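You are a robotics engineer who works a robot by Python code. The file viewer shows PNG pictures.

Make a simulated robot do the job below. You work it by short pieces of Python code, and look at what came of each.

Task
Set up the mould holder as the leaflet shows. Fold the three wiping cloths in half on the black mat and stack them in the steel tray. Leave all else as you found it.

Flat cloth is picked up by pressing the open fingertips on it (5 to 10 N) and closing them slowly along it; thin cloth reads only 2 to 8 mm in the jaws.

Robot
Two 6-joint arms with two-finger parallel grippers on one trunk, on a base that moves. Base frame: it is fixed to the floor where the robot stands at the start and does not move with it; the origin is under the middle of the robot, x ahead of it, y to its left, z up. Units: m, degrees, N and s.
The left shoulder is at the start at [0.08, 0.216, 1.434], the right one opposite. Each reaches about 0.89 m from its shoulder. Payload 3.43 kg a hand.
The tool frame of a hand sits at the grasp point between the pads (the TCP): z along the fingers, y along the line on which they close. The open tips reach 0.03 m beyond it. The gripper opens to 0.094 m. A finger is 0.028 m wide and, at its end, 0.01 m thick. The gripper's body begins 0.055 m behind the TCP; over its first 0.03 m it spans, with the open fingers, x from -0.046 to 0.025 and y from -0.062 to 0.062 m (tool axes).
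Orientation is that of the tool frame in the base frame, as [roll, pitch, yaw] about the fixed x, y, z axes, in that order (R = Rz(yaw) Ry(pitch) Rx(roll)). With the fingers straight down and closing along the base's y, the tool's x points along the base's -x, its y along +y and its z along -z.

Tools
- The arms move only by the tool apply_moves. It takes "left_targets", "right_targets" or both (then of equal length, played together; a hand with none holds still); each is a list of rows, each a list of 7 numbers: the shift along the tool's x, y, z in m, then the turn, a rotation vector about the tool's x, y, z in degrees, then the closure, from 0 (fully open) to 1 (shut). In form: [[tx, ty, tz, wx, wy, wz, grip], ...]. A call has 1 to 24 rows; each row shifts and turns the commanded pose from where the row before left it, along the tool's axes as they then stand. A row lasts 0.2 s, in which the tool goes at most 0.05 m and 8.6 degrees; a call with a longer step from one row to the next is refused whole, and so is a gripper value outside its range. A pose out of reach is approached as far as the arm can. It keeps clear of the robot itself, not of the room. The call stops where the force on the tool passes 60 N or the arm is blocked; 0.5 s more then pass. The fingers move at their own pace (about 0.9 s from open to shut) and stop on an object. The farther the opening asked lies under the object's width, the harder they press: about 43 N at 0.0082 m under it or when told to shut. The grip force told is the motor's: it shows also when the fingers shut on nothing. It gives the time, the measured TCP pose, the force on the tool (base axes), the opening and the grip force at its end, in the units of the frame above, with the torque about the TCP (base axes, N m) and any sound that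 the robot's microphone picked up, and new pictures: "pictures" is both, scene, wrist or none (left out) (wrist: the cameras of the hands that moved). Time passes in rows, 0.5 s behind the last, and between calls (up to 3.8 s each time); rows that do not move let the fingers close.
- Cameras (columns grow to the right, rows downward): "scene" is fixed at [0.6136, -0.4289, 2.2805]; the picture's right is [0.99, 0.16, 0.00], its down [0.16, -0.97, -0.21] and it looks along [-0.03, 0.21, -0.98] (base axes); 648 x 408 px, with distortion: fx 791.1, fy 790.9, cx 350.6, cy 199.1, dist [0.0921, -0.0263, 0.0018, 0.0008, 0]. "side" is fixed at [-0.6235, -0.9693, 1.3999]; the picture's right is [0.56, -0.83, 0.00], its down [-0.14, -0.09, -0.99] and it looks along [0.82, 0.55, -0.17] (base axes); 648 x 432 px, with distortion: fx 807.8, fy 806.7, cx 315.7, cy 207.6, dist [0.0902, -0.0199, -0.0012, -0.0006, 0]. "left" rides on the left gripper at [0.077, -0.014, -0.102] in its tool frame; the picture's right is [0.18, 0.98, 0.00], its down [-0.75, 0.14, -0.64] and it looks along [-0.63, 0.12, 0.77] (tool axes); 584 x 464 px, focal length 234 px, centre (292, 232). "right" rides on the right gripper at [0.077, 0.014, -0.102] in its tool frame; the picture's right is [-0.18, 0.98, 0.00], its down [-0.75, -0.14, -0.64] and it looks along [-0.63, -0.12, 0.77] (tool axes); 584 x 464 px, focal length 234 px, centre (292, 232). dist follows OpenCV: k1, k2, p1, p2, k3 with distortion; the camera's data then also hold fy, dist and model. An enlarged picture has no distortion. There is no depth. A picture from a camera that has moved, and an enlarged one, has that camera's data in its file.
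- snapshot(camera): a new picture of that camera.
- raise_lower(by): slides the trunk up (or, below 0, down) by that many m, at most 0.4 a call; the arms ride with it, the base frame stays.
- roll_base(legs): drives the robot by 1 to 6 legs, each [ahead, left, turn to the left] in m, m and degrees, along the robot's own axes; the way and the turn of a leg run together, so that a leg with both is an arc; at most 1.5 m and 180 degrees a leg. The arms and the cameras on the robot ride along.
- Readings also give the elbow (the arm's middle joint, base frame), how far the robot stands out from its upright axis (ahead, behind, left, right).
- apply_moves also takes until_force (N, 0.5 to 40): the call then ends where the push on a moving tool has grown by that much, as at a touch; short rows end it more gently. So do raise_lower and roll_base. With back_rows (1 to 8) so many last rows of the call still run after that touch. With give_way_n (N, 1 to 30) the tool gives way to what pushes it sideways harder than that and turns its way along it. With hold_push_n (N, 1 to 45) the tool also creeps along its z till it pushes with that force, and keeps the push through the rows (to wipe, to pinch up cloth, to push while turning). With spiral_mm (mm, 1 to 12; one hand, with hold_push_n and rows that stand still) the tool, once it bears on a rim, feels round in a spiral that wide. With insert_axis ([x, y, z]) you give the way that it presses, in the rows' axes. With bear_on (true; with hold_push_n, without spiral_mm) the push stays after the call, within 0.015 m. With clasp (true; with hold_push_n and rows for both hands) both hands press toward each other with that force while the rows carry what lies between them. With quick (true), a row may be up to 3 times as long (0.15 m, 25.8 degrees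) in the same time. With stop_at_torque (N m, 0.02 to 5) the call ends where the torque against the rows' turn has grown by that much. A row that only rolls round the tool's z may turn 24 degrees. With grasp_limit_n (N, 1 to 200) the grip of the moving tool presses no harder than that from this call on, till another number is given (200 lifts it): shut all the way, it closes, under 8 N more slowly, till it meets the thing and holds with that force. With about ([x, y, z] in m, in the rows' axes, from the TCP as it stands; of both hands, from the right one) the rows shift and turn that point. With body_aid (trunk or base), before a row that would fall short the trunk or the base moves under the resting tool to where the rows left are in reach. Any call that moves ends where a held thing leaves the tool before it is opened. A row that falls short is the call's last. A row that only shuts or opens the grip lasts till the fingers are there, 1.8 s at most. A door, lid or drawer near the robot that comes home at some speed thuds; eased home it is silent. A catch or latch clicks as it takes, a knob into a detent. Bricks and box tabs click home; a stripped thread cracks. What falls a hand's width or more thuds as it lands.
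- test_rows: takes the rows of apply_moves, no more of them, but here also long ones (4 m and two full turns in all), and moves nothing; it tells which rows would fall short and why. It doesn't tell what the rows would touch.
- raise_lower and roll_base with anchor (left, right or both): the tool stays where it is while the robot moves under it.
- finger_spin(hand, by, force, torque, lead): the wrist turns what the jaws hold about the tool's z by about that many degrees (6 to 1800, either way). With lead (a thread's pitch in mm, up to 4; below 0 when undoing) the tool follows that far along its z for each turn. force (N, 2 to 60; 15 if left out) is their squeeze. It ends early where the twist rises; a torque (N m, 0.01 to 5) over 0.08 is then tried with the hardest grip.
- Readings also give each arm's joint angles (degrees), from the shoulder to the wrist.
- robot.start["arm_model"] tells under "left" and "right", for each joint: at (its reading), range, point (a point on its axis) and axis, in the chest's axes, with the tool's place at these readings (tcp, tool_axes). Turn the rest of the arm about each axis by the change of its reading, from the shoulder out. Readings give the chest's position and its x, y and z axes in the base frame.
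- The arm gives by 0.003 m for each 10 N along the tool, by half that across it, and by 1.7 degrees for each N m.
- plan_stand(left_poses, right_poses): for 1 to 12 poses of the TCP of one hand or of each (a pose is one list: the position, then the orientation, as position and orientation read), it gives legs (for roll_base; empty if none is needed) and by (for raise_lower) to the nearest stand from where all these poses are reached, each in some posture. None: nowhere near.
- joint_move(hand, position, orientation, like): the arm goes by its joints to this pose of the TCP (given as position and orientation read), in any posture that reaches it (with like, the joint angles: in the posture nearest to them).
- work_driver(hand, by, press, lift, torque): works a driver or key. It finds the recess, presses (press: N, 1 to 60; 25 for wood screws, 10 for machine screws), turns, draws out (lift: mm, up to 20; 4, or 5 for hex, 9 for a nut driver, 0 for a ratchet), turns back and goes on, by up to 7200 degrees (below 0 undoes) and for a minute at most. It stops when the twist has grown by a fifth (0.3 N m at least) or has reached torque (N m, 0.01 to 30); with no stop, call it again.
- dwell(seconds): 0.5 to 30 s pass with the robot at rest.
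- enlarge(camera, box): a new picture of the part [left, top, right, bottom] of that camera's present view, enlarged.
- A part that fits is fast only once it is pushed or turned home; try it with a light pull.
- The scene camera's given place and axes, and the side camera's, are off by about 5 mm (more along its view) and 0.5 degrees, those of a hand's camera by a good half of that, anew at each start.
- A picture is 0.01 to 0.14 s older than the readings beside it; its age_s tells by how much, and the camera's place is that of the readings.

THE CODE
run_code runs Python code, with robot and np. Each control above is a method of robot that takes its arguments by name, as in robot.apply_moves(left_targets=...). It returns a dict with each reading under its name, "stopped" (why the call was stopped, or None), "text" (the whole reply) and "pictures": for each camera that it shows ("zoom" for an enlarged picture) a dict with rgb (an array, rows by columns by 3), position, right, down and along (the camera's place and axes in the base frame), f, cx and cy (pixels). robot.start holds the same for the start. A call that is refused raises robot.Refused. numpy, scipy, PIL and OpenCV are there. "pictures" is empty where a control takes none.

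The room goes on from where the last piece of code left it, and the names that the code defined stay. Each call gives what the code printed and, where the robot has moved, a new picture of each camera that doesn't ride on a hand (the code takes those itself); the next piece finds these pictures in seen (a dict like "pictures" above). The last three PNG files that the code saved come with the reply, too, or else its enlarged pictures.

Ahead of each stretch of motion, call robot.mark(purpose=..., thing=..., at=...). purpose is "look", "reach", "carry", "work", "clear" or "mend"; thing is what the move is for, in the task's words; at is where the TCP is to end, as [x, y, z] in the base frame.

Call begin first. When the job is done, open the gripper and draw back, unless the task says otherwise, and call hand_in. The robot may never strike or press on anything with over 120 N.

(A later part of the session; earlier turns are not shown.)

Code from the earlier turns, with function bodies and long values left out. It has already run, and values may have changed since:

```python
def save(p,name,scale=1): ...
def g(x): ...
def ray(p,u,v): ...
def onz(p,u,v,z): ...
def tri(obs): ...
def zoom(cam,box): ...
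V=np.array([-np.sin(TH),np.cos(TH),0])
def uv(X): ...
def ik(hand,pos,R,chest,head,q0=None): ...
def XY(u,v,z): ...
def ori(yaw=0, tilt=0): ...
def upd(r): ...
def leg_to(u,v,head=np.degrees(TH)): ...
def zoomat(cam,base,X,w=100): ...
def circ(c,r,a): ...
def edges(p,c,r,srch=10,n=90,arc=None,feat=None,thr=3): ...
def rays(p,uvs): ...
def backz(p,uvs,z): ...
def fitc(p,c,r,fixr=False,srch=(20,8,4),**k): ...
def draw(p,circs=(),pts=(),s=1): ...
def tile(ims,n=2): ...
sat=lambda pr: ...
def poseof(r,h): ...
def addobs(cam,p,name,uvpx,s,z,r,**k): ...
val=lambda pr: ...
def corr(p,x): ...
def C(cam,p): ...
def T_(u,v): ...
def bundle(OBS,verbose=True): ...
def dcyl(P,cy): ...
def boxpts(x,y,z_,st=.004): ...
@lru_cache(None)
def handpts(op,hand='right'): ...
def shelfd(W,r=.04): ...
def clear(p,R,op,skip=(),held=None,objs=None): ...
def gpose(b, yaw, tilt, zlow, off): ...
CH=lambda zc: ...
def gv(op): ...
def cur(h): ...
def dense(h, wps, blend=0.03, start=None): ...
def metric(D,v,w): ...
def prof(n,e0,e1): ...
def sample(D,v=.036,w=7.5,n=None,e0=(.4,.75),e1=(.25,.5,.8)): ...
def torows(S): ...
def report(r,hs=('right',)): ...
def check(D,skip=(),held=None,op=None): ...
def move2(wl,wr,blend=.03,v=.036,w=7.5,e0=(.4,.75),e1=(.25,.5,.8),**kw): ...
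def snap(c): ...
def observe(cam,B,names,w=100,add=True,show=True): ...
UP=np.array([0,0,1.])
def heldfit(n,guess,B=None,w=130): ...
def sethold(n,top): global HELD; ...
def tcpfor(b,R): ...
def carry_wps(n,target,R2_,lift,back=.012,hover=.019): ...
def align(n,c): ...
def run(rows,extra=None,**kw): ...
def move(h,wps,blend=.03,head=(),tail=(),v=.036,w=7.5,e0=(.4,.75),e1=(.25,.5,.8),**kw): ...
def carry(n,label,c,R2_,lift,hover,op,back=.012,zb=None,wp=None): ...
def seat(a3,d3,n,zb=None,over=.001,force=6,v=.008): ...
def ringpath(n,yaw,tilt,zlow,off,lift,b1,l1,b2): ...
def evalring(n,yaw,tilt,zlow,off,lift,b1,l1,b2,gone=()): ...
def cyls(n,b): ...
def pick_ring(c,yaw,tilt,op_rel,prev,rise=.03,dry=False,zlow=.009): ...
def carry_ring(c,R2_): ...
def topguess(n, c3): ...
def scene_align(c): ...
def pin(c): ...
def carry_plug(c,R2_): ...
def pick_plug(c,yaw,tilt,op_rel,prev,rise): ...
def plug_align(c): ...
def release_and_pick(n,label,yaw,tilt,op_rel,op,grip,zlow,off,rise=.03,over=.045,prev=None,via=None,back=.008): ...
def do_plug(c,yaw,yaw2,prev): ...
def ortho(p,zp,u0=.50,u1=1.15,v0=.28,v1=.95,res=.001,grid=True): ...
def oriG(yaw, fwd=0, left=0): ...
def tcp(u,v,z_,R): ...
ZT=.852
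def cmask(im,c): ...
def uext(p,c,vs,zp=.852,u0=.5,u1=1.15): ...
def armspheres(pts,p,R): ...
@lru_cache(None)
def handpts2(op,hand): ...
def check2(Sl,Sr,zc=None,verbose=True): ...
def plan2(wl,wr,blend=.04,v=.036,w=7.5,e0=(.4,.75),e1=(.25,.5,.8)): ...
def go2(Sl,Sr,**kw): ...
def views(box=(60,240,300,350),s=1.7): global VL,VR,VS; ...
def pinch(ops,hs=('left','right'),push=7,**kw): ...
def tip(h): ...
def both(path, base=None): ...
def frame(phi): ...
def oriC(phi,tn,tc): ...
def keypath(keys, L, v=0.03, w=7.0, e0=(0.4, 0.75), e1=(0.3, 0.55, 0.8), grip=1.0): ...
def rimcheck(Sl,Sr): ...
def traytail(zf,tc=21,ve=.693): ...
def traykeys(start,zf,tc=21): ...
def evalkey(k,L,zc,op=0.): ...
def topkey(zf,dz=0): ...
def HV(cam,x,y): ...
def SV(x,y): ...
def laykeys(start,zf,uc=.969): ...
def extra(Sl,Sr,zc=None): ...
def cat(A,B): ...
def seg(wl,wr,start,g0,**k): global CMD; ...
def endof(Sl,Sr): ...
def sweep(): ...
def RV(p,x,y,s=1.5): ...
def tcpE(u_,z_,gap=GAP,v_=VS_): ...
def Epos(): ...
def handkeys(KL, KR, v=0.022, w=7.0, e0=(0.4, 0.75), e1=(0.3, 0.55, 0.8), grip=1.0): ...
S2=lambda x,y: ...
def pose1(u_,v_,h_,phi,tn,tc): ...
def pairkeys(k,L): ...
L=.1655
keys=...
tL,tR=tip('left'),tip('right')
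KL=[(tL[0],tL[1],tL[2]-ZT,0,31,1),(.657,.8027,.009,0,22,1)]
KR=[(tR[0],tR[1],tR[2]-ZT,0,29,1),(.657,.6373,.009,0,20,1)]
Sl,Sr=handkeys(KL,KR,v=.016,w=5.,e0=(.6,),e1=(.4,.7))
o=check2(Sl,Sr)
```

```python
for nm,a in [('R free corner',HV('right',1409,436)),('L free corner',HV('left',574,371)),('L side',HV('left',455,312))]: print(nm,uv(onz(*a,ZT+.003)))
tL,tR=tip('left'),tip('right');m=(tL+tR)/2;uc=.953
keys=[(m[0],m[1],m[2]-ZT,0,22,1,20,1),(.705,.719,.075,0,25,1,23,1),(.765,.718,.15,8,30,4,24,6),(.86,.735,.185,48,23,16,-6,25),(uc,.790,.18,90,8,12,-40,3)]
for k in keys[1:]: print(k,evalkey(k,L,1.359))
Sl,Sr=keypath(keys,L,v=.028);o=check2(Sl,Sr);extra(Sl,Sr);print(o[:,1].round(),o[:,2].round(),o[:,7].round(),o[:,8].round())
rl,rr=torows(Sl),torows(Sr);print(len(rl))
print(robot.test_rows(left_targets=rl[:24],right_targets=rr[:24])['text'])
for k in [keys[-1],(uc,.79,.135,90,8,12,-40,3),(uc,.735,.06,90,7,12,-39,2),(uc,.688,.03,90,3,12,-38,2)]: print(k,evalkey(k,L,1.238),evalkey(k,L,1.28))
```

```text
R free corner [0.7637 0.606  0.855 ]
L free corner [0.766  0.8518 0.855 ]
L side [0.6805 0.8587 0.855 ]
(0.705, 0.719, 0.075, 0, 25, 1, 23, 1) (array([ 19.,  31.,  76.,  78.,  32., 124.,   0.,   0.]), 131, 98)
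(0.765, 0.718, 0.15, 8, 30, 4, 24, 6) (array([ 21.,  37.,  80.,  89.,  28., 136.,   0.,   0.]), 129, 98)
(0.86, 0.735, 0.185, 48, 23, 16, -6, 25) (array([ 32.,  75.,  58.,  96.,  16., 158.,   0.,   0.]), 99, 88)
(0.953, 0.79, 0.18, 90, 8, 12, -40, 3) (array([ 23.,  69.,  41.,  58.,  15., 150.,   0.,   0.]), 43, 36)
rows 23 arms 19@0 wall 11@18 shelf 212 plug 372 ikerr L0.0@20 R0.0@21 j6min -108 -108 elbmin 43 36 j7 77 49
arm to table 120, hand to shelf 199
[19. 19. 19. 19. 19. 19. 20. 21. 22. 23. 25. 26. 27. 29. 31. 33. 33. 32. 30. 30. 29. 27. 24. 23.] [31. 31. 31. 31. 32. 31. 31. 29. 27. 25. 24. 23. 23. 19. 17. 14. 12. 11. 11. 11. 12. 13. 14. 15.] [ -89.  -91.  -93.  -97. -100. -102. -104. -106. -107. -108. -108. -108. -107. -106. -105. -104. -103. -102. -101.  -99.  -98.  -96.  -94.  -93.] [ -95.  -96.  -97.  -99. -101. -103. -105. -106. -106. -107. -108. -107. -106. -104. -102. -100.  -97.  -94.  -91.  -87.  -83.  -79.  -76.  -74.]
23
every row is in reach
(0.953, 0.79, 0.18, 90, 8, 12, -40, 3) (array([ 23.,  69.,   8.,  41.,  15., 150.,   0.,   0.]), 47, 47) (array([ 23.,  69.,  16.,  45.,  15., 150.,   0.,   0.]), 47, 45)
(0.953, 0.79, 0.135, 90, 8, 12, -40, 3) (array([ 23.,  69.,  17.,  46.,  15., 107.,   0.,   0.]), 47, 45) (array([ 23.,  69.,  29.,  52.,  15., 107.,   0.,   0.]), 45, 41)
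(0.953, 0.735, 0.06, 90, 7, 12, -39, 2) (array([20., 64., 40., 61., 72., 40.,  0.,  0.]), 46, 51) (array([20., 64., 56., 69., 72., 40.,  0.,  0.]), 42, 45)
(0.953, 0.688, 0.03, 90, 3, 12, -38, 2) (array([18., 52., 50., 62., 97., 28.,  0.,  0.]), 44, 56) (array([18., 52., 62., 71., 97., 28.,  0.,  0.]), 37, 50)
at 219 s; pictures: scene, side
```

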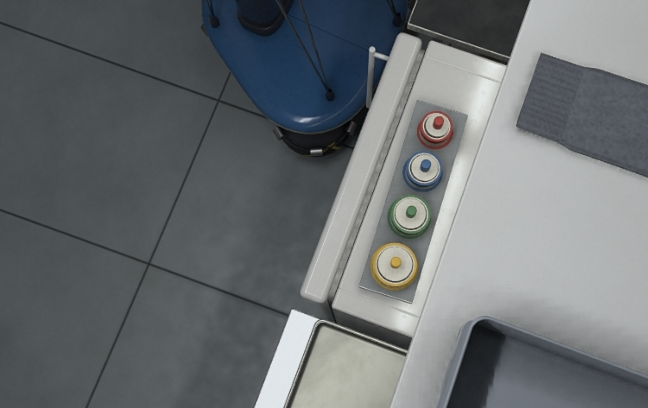

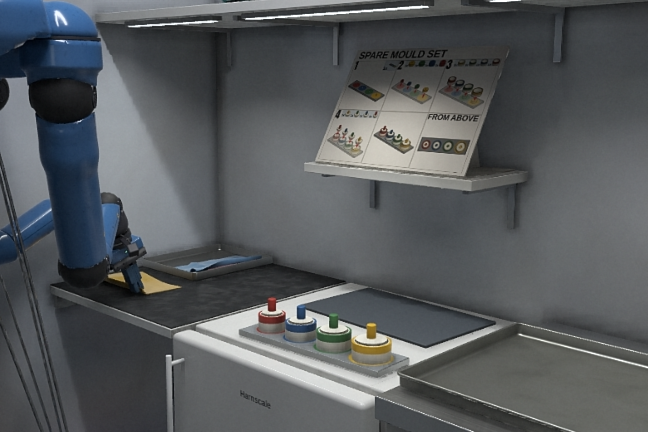

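```python
uc=.956
for zc in(1.359,1.33,1.30):
    print(zc,[ (evalkey(k,L,zc)[0][-2:],evalkey(k,L,zc)[1:]) for k in [(uc,.79,.135,90,8,12,-40,3),(uc,.735,.06,90,7,12,-39,2),(uc,.688,.03,90,3,12,-38,2),(uc,.668,.038,90,3,12,-38,2)]])
keys=[(m[0],m[1],m[2]-ZT,0,22,1,20,1),(.705,.718,.075,0,25,1,23,1),(.765,.714,.15,8,30,4,24,6),(.862,.724,.185,48,22,16,-6,25),(uc,.790,.18,90,8,12,-40,3)]
Sl,Sr=keypath(keys,L,v=.028);o=check2(Sl,Sr);extra(Sl,Sr);print(o[:,2].round())
```

```text
1.359 [(array([0., 0.]), (34, 19)), (array([1., 1.]), (12, 12)), (array([8., 0.]), (12, 26)), (array([7., 0.]), (12, 36))]
1.33 [(array([0., 0.]), (39, 31)), (array([0., 0.]), (29, 31)), (array([1., 0.]), (13, 38)), (array([0., 0.]), (16, 45))]
1.3 [(array([0., 0.]), (42, 37)), (array([0., 0.]), (36, 40)), (array([0., 0.]), (30, 45)), (array([0., 0.]), (31, 51))]
rows 23 arms 19@0 wall 15@23 shelf 209 plug 372 ikerr L0.0@21 R0.0@22 j6min -108 -108 elbmin 41 34 j7 77 49
arm to table 120, hand to shelf 196
[31. 31. 31. 32. 33. 34. 34. 33. 31. 30. 30. 31. 31. 30. 29. 27. 25. 22. 20. 18. 16. 15. 15. 15.]
at 219 s; pictures: none, as the robot has not moved
```

```python
robot.mark(purpose='carry',thing='yellow wiping cloth',at=[float(x) for x in XY(1.035,.69,ZT+.06)])
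r=go2(Sl,Sr)
if not r['stopped'] and 'out of reach' not in r['text']:
    r=upd(robot.raise_lower(by=1.288-r['chest position'][2],anchor='both'));report(r,('left','right'))
    CMD={h:cur(h) for h in('left','right')}
print(tip('left'),tip('right'))
views(box=(100,180,300,310))
```

```text
left uv [1.0333 0.7954 1.0601] ori [-172.1, 12.0, 169.3] F [-1.7, 0.6, 0.4] open 0.002 gf 43.2
right uv [0.8729 0.7697 1.055 ] ori [140.1, 3.2, 168.8] F [-0.6, -0.2, 0.6] open 0.0024 gf 34.8
t 223.6 chest z 1.3591 stopped: None ["left joints allow a turn about the tool's z of: [160.0, -180.0]", "right joints allow a turn about the tool's z of: [30.0, -200.0]"]
left uv [1.0336 0.7954 1.0613] ori [-172.1, 12.0, 169.4] F [-0.6, 0.9, -1.0] open 0.002 gf 42.7
right uv [0.873  0.7698 1.0548] ori [140.2, 3.3, 168.9] F [-0.5, 0.0, 0.8] open 0.0024 gf 35.6
t 225.6 chest z 1.2874 stopped: None []
[1.0398 0.7914 1.0322] [0.8744 0.789  1.0318]
at 226 s; pictures: scene, side, a.png, b.png
```

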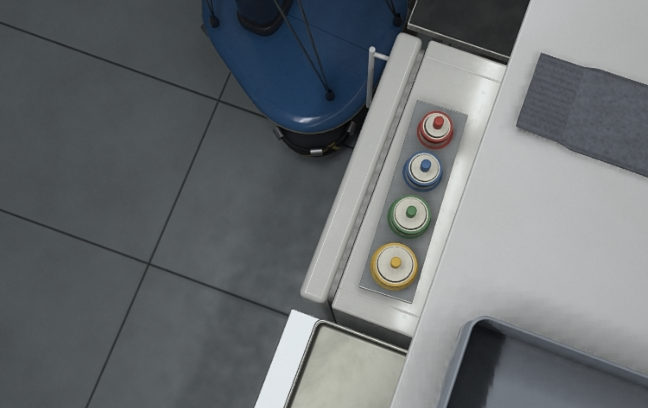

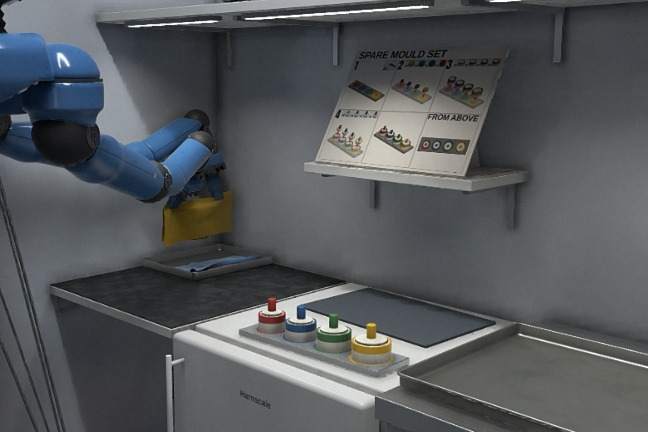

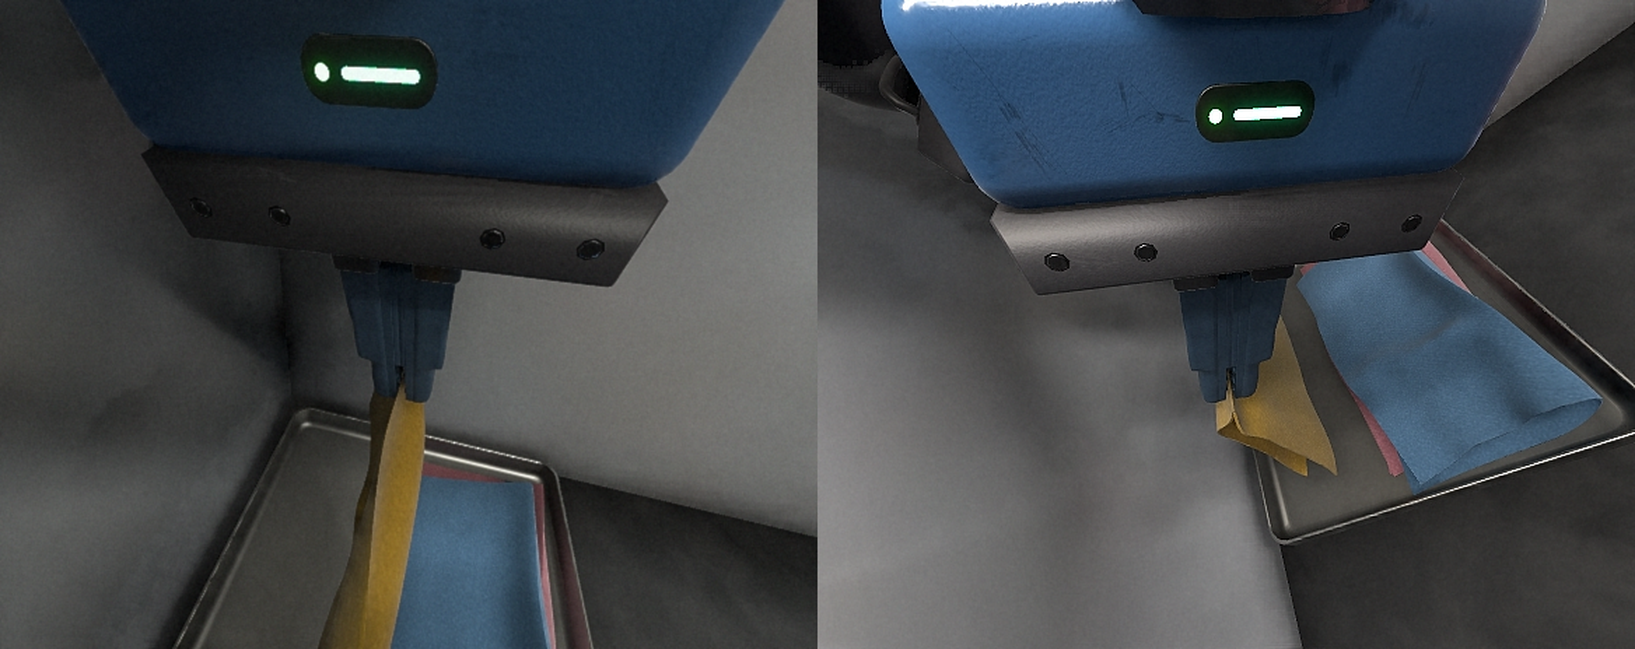

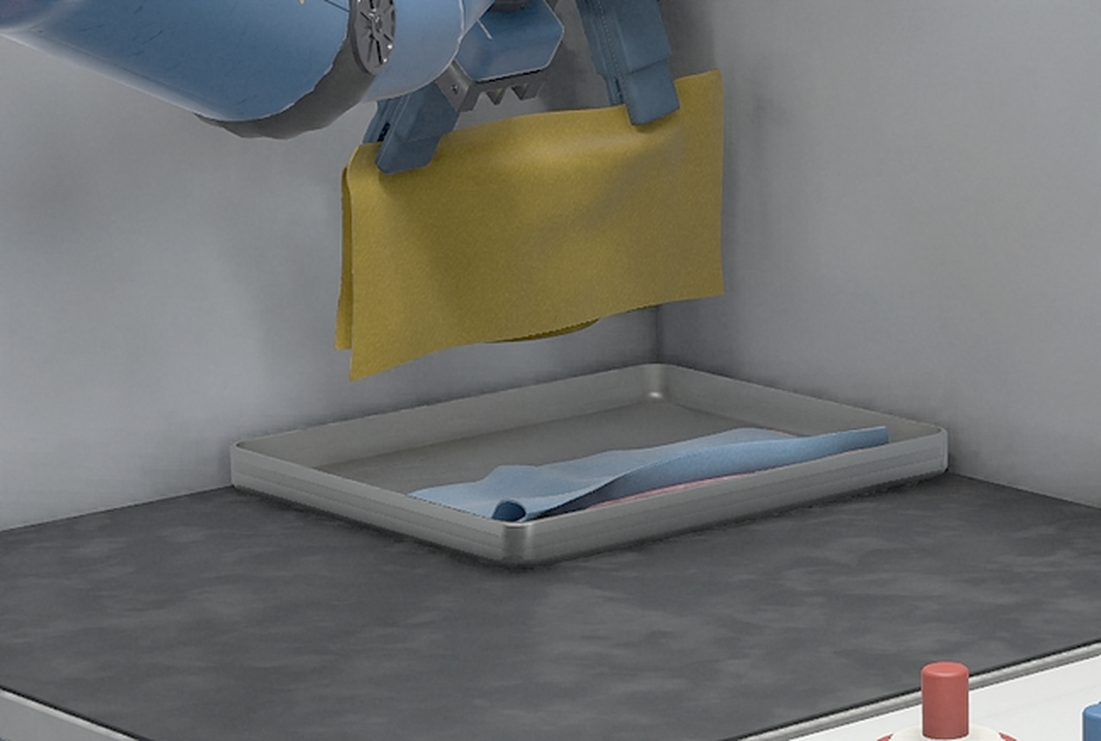

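```python
for nm,a,b in [('near bottom right layer',(1336,475),(352,380)),('near bottom left layer',(1307,475),(336,347))]:
    X,e=tri([HV('right',*a),SV(*b)]);print(nm,uv(X),np.round(e,4))
for nm,a in [('far bottom',(723,293)),('far top',(719,70))]:
    for v_ in (.78,.79,.80):
        o_,d_=ray(*SV(*a));X=o_+d_*(v_-o_@V)/(d_@V);print(nm,uv(X))
```

```text
near bottom right layer [0.8468 0.7934 0.9179] [0.0009 0.0009]
near bottom left layer [0.848  0.8068 0.9329] [0. 0.]
far bottom [1.079  0.78   0.9324]
far bottom [1.0871 0.79   0.9299]
far bottom [1.0953 0.8    0.9274]
far top [1.0789 0.78   1.0541]
far top [1.0871 0.79   1.0523]
far top [1.0952 0.8    1.0504]
at 226 s; pictures: none, as the robot has not moved
```

```python
tL,tR=tip('left'),tip('right');uL,uR=1.0395,.8745
KL=[(tL[0],tL[1],tL[2]-ZT,90,8,12),(uL,.785,.125,90,8,12),(uL,.770,.098,90,8,12),(uL,.728,.058,89,6,12),(uL,.686,.033,88,2,12)]
KR=[(tR[0],tR[1],tR[2]-ZT,90,-40,3),(uR,.782,.132,90,-40,3),(uR,.765,.104,90,-40,3),(uR,.720,.061,89,-40,2),(uR,.677,.036,88,-40,2)]
Sl,Sr=handkeys(KL,KR);o=check2(Sl,Sr);extra(Sl,Sr);rimcheck(Sl,Sr);print(o[:,1].round())
tr=robot.test_rows(left_targets=torows(Sl),right_targets=torows(Sr))['text'];print(tr)
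if o[:,1].min()>10 and o[:,2].min()>8 and o[:,5:7].max()<1 and 'every row' in tr:
    r=go2(Sl,Sr);print(tip('left'),tip('right'))
    views(box=(130,220,290,310))
```

```text
rows 12 arms 18@12 wall 13@0 shelf 200 plug 404 ikerr L0.0@4 R0.0@5 j6min -101 -82 elbmin 34 41 j7 7 33
arm to table 120, hand to shelf 190
['left rim 39 low 29.4', 'right rim 28 low 27.1']
[22. 23. 22. 22. 22. 22. 22. 21. 20. 20. 19. 18. 18.]
every row is in reach
left uv [1.0324 0.6867 0.9134] ori [-178.0, 12.1, 170.9] F [-1.9, 0.9, 0.5] open 0.002 gf 43.2
right uv [0.8732 0.658  0.9098] ori [139.7, 1.9, 170.8] F [0.6, 0.7, 1.2] open 0.0024 gf 35.0
t 228.5 chest z 1.2875 stopped: None ["left joints allow a turn about the tool's z of: [170.0, -160.0]", "right joints allow a turn about the tool's z of: [150.0, -190.0]"]
[1.0388 0.6859 0.8841] [0.8733 0.6774 0.8869]
at 229 s; pictures: scene, side, a.png, b.png
```

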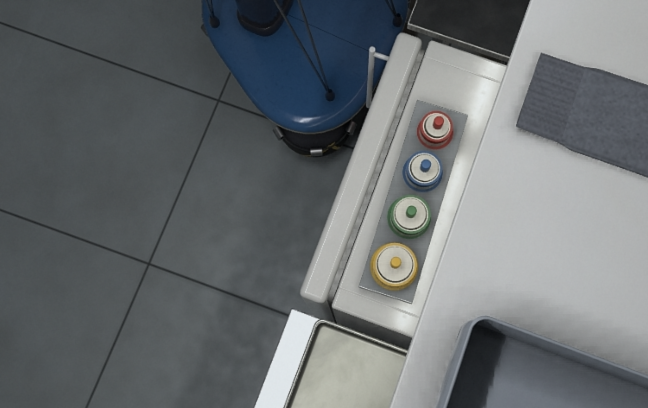

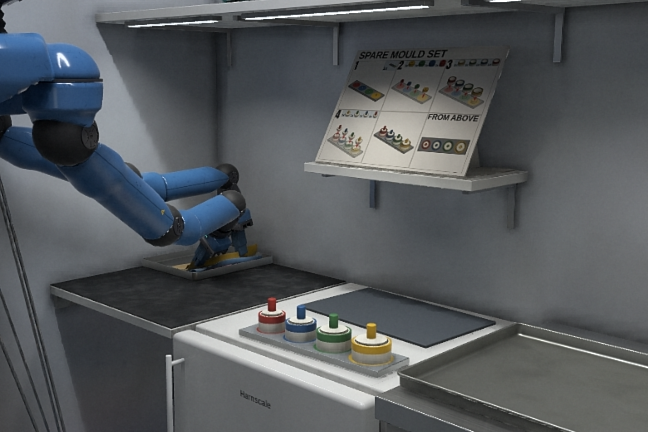

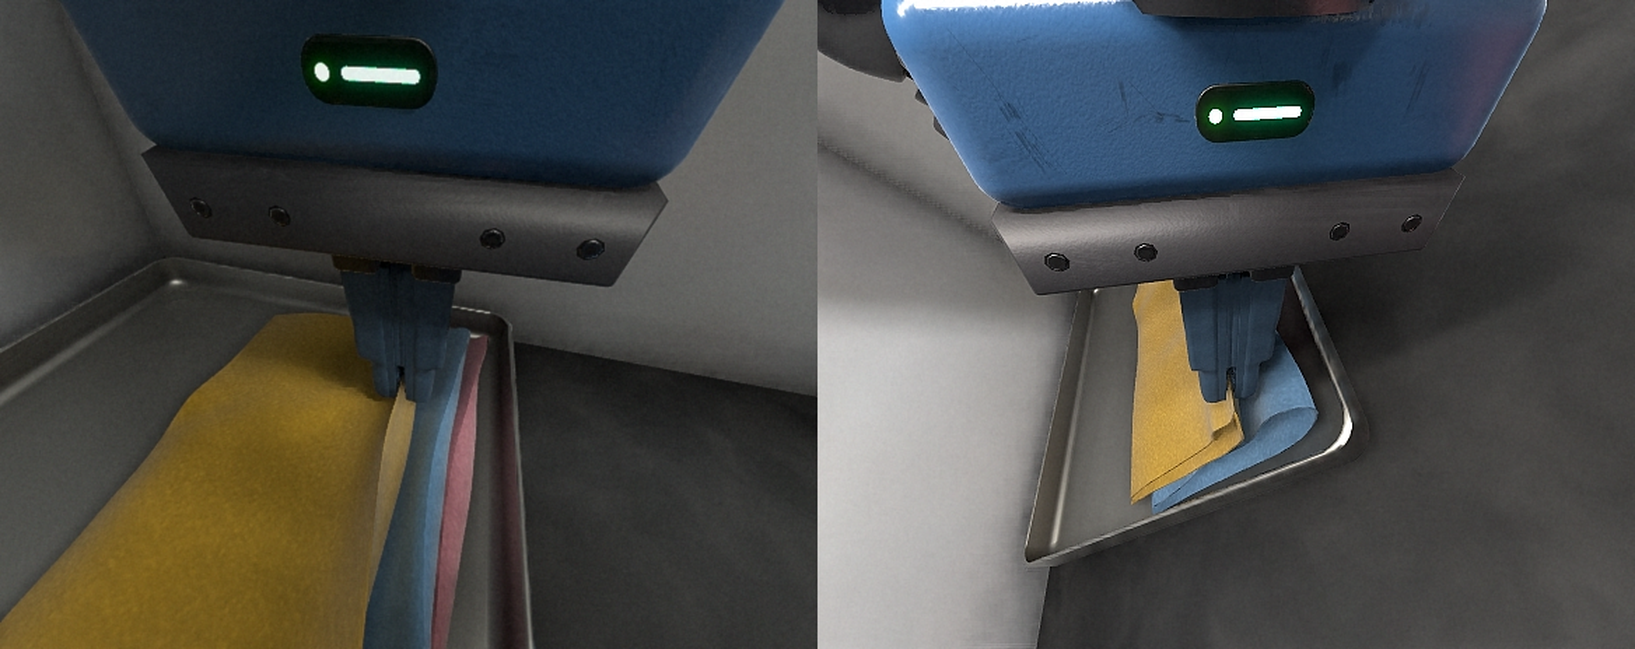

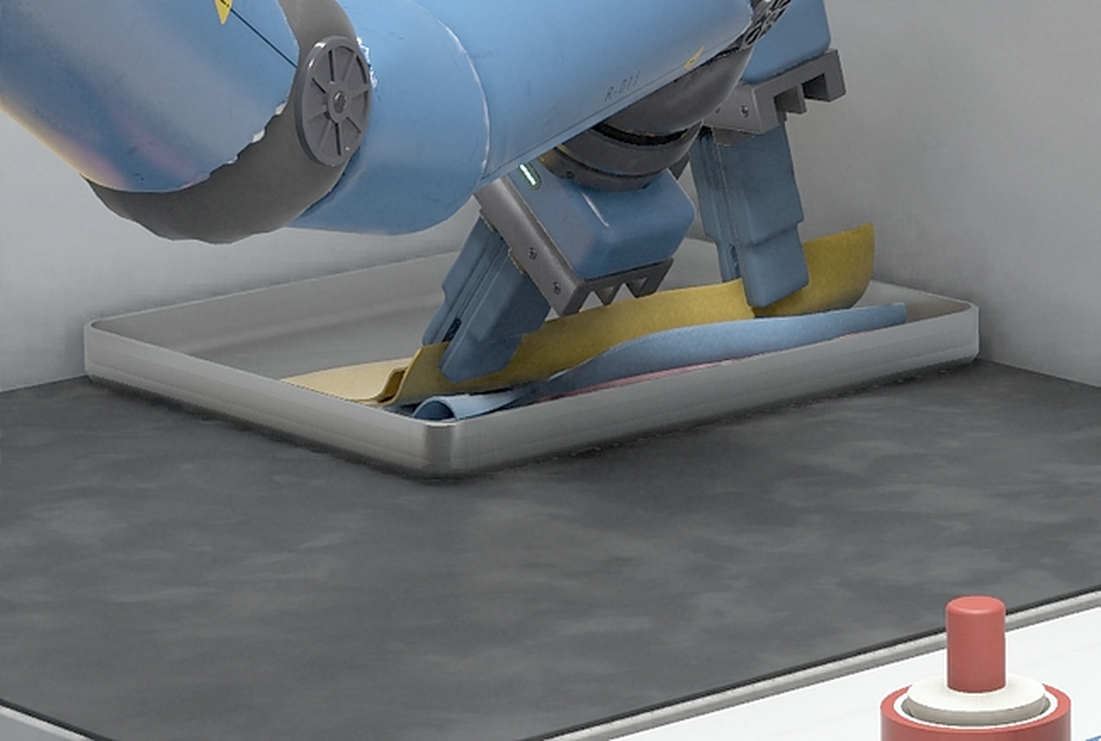

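```python
for nm,a in [('near hem',HV('right',1132,503)),('far hem',HV('left',273,315)),('mid hem',HV('left',182,405)),('mid2',HV('left',0,625))]: print(nm,uv(onz(*a,ZT+.008)))
(pl,Rl),(pr,Rr)=CMD['left'],CMD['right']
B=[(np.array([CMD[h][0]]*2),np.array([CMD[h][1]]*2),np.array([1.,gv(.013)])) for h in('left','right')]
Cc=seg([(pl-V*.028+UP*.004,Rl,gv(.013))],[(pr-V*.026+UP*.014,Rr,gv(.013))],dict(CMD),gv(.013),v=.008,e0=(.7,),e1=())
Sl,Sr=[cat(B[i],Cc[i]) for i in(0,1)]
o=check2(Sl,Sr);rimcheck(Sl,Sr)
if o[:,1].min()>10:
    robot.mark(purpose='clear',thing='yellow wiping cloth',at=[float(x) for x in Sl[0][-1]])
    r=go2(Sl,Sr);print(tip('left'),tip('right'))
    views(box=(130,220,290,310))
```

```text
near hem [0.8428 0.779  0.86  ]
far hem [1.0869 0.7846 0.86  ]
mid hem [1.0112 0.789  0.86  ]
mid2 [0.9321 0.7829 0.86  ]
rows 5 arms 18@4 wall 46@2 shelf 177 plug 384 ikerr L0.0@5 R0.0@0 j6min -81 -86 elbmin 33 48 j7 7 19
['left rim 13 low 33.0', 'right rim 15 low 37.6']
left uv [1.0324 0.6584 0.9178] ori [-178.0, 12.1, 170.9] F [0.1, -0.1, -0.8] open 0.0133 gf 0.0
right uv [0.8735 0.6322 0.9241] ori [139.8, 1.9, 170.8] F [-0.2, 1.7, 1.1] open 0.0133 gf 0.2
t 230.4 chest z 1.2874 stopped: None ["left joints allow a turn about the tool's z of: [180.0, -160.0]", "right joints allow a turn about the tool's z of: [150.0, -190.0]"]
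[1.0388 0.6576 0.8885] [0.8737 0.6516 0.9012]
at 230 s; pictures: scene, side, a.png, b.png
```

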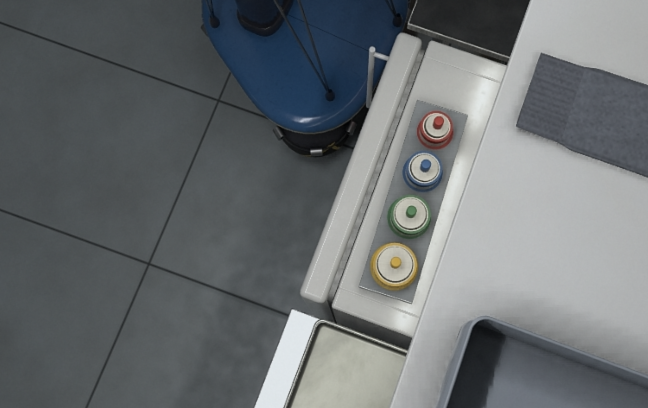

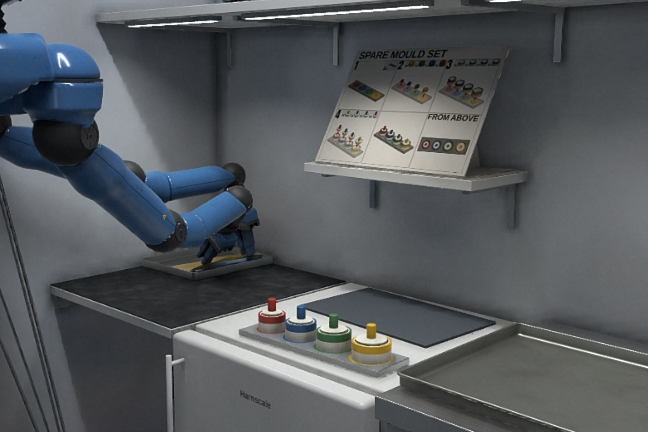

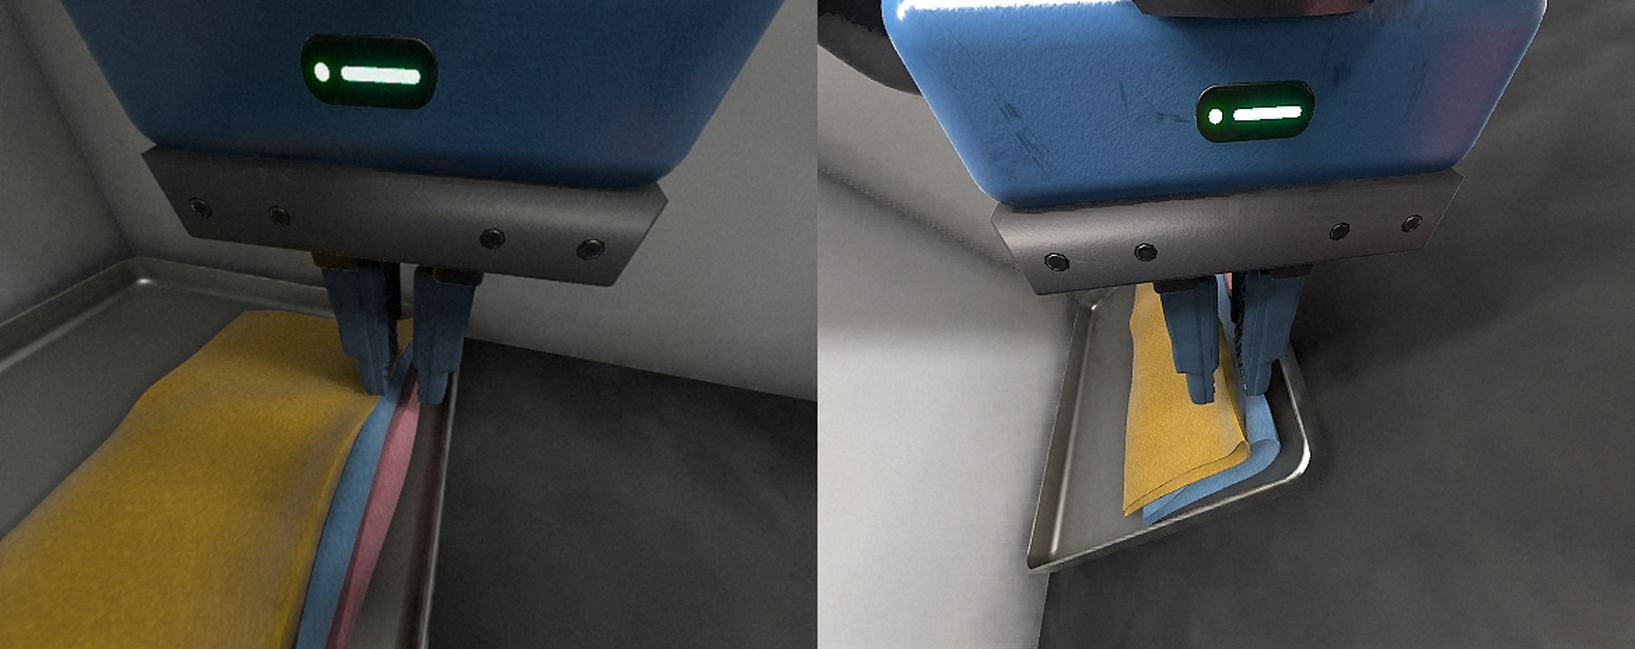

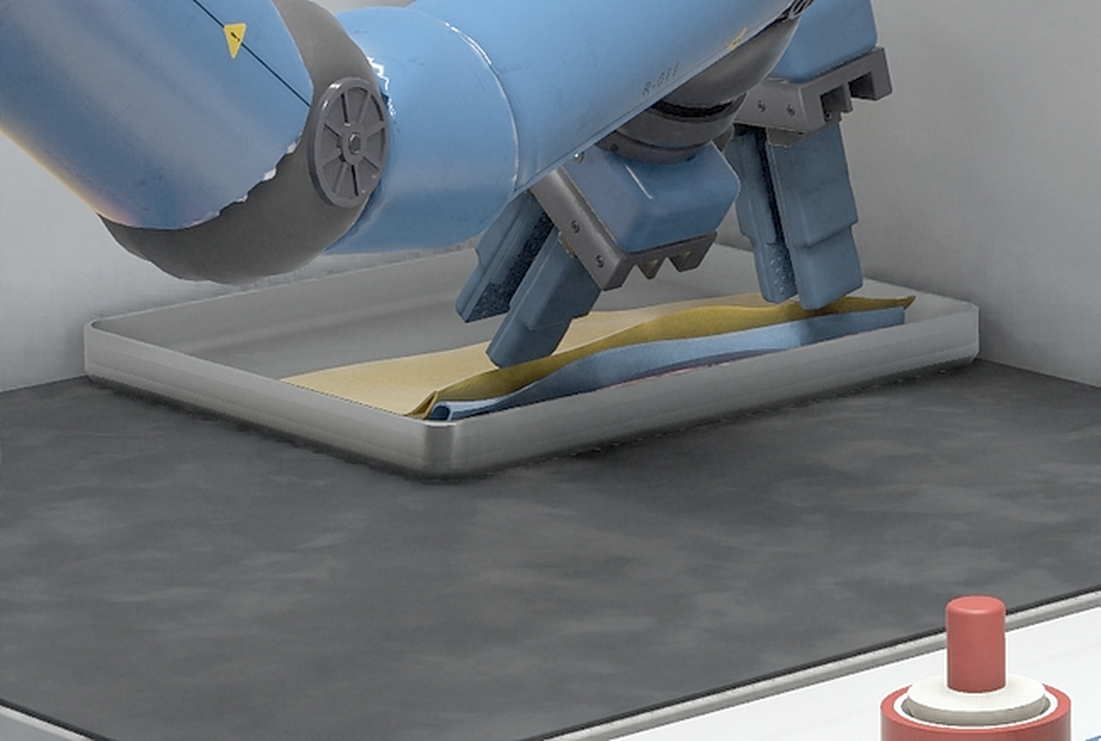

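```python
zs=zoom('side',[165,240,280,285]);save(g(zs),'b.png',2.4)
zl=zoom('left',[230,0,480,260]);zr=zoom('right',[210,60,400,260])
save(np.hstack([g(zl)[::-1,::-1],g(zr)[::-1,::-1]]),'a.png',1.4)
X,e=tri([HV('right',1245,441),SV(437,391)]);print('near crease',uv(X),e)
for nm,a in [('yellow top',(680,306)),('yellow far',(914,296)),('yellow mid',(590,345)),('blue top',(620,346)),('blue2',(720,335)),('pink',(670,370))]:
    for v_ in (.655,.67):
        o_,d_=ray(*SV(*a));X=o_+d_*(v_-o_@V)/(d_@V);print(nm,uv(X)-[0,0,ZT])
```

```text
near crease [0.8487 0.6609 0.8791] [0.00017577643459026194, 0.00017577643459015644]
yellow top [0.9662 0.655  0.043 ]
yellow top [0.9783 0.67   0.0386]
yellow far [1.092  0.655  0.0269]
yellow far [1.1052 0.67   0.0224]
yellow mid [0.92   0.655  0.0345]
yellow mid [0.9317 0.67   0.0301]
blue top [0.9351 0.655  0.0316]
blue top [0.947  0.67   0.0271]
blue2 [0.9867 0.655  0.0276]
blue2 [0.999  0.67   0.0231]
pink [0.9604 0.655  0.0174]
pink [0.9725 0.67   0.0128]
at 230 s; pictures: b.png, a.png
```

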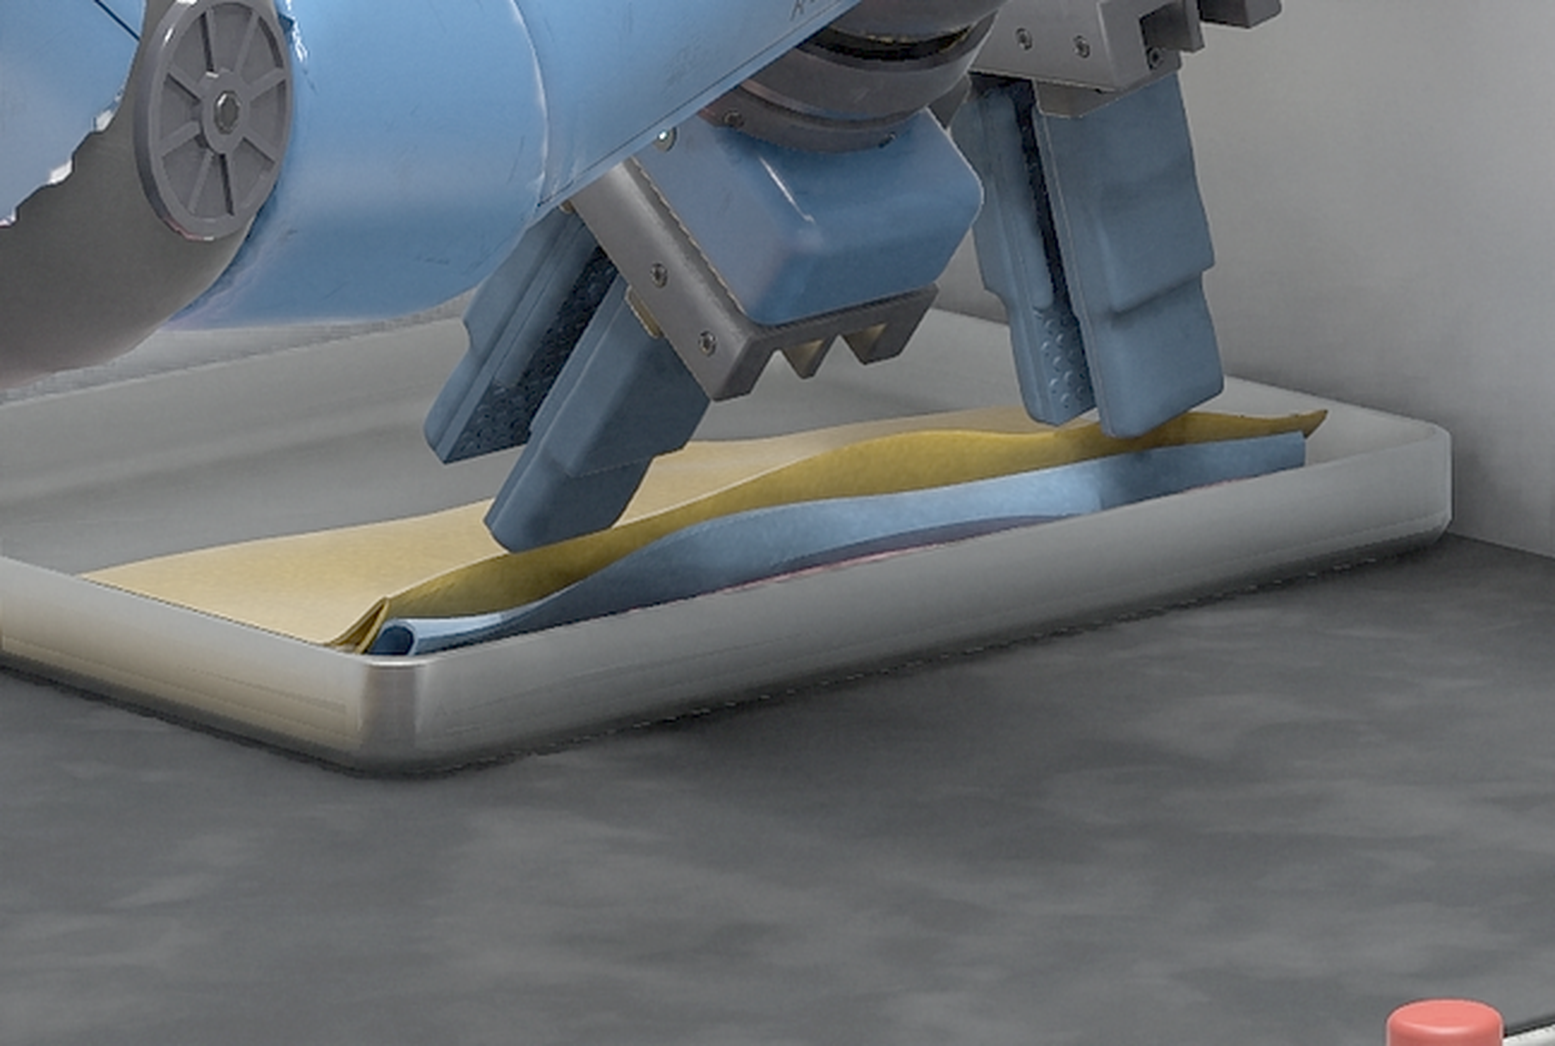

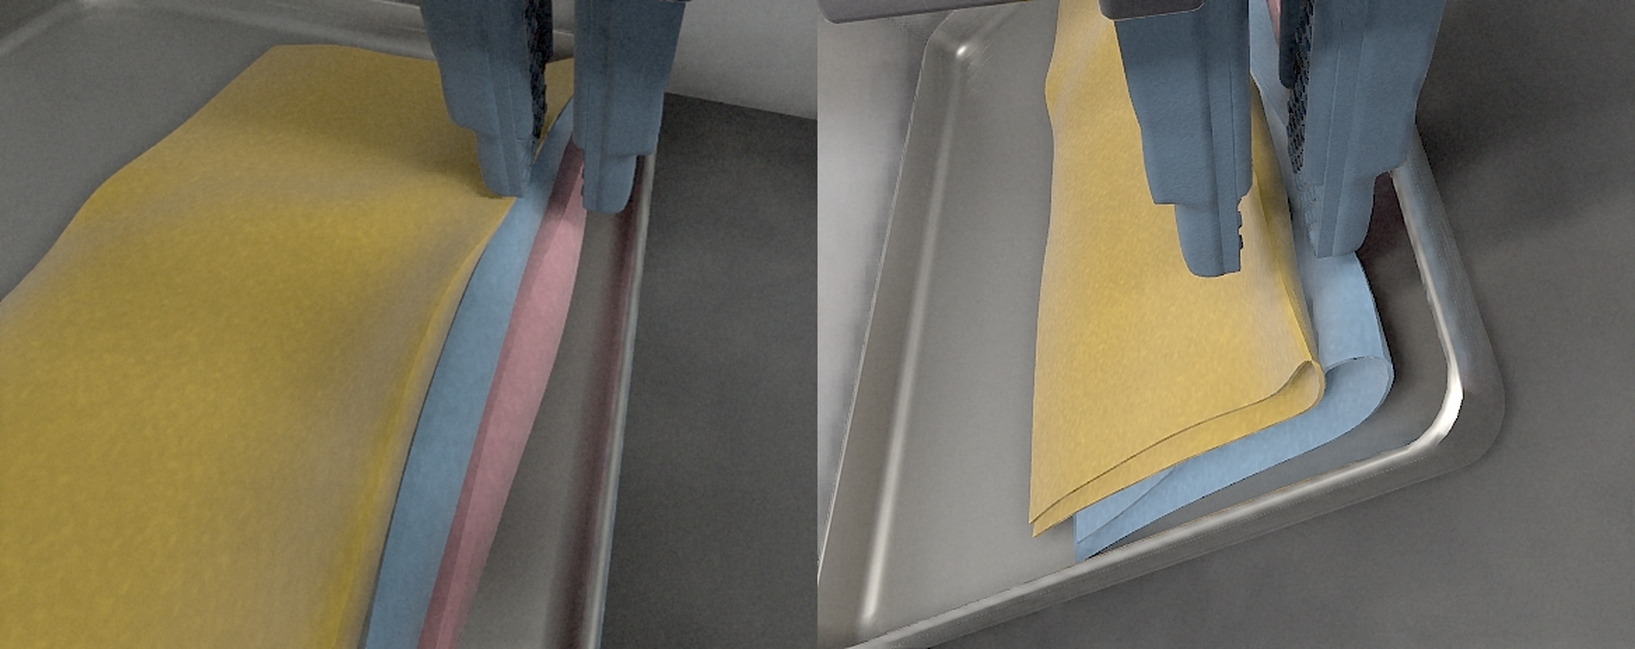

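```python
tL,tR=tip('left'),tip('right')
KL=[(tL[0],tL[1],tL[2]-ZT,88,2,12),(1.032,.655,.068,86,3,12),(.975,.668,.115,68,10,14)]
KR=[(tR[0],tR[1],tR[2]-ZT,88,-40,2),(.858,.622,.085,84,-36,5),(.80,.555,.135,58,-8,22)]
Sl,Sr=handkeys(KL,KR,v=.03,w=7.5,e1=(.5,.8));n=len(Sl[0])
G_=np.interp(np.arange(n),[0,2,n-1],[gv(.013),gv(.013),gv(.06)]);Sl=(Sl[0],Sl[1],G_);Sr=(Sr[0],Sr[1],G_)
o=check2(Sl,Sr);extra(Sl,Sr);rimcheck(Sl,Sr);print(o[:,1].round(),o[:,8].round())
tr=robot.test_rows(left_targets=torows(Sl),right_targets=torows(Sr))['text'];print(tr)
if o[:,1].min()>10 and o[:,2].min()>8 and o[:,5:7].max()<1 and 'every row' in tr:
    robot.mark(purpose='clear',thing='stack of wiping cloths',at=[float(x) for x in Sl[0][-1]])
    r=go2(Sl,Sr);print(tip('left'),tip('right'))
    views(box=(130,230,290,300))
    zs=zoom('side',[165,240,280,285]);save(g(zs),'b.png',2.4)
```

```text
rows 9 arms 18@0 wall 46@0 shelf 153 plug 331 ikerr L0.0@2 R0.0@7 j6min -105 -114 elbmin 33 55 j7 26 20
arm to table 89, hand to shelf 191
['left rim 13 low 104.3', 'right rim 15 low 124.2']
[18. 20. 26. 38. 45. 48. 52. 56. 60. 63.] [ -86.  -88.  -92.  -98. -104. -108. -111. -113. -114. -114.]
every row is in reach
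left uv [0.9655 0.6705 0.995 ] ori [-170.4, 13.8, -169.2] F [-0.8, -0.5, -1.5] open 0.0605 gf 0.0
right uv [0.7925 0.5459 1.0143] ori [172.2, 21.9, -159.1] F [-1.1, 0.6, 0.5] open 0.0598 gf 0.0
t 232.7 chest z 1.2875 stopped: None ["left joints allow a turn about the tool's z of: [190.0, -140.0]", "right joints allow a turn about the tool's z of: [170.0, -160.0]"]
[0.9739 0.6685 0.9663] [0.7997 0.5553 0.9867]
at 233 s; pictures: scene, side, a.png, b.png
```

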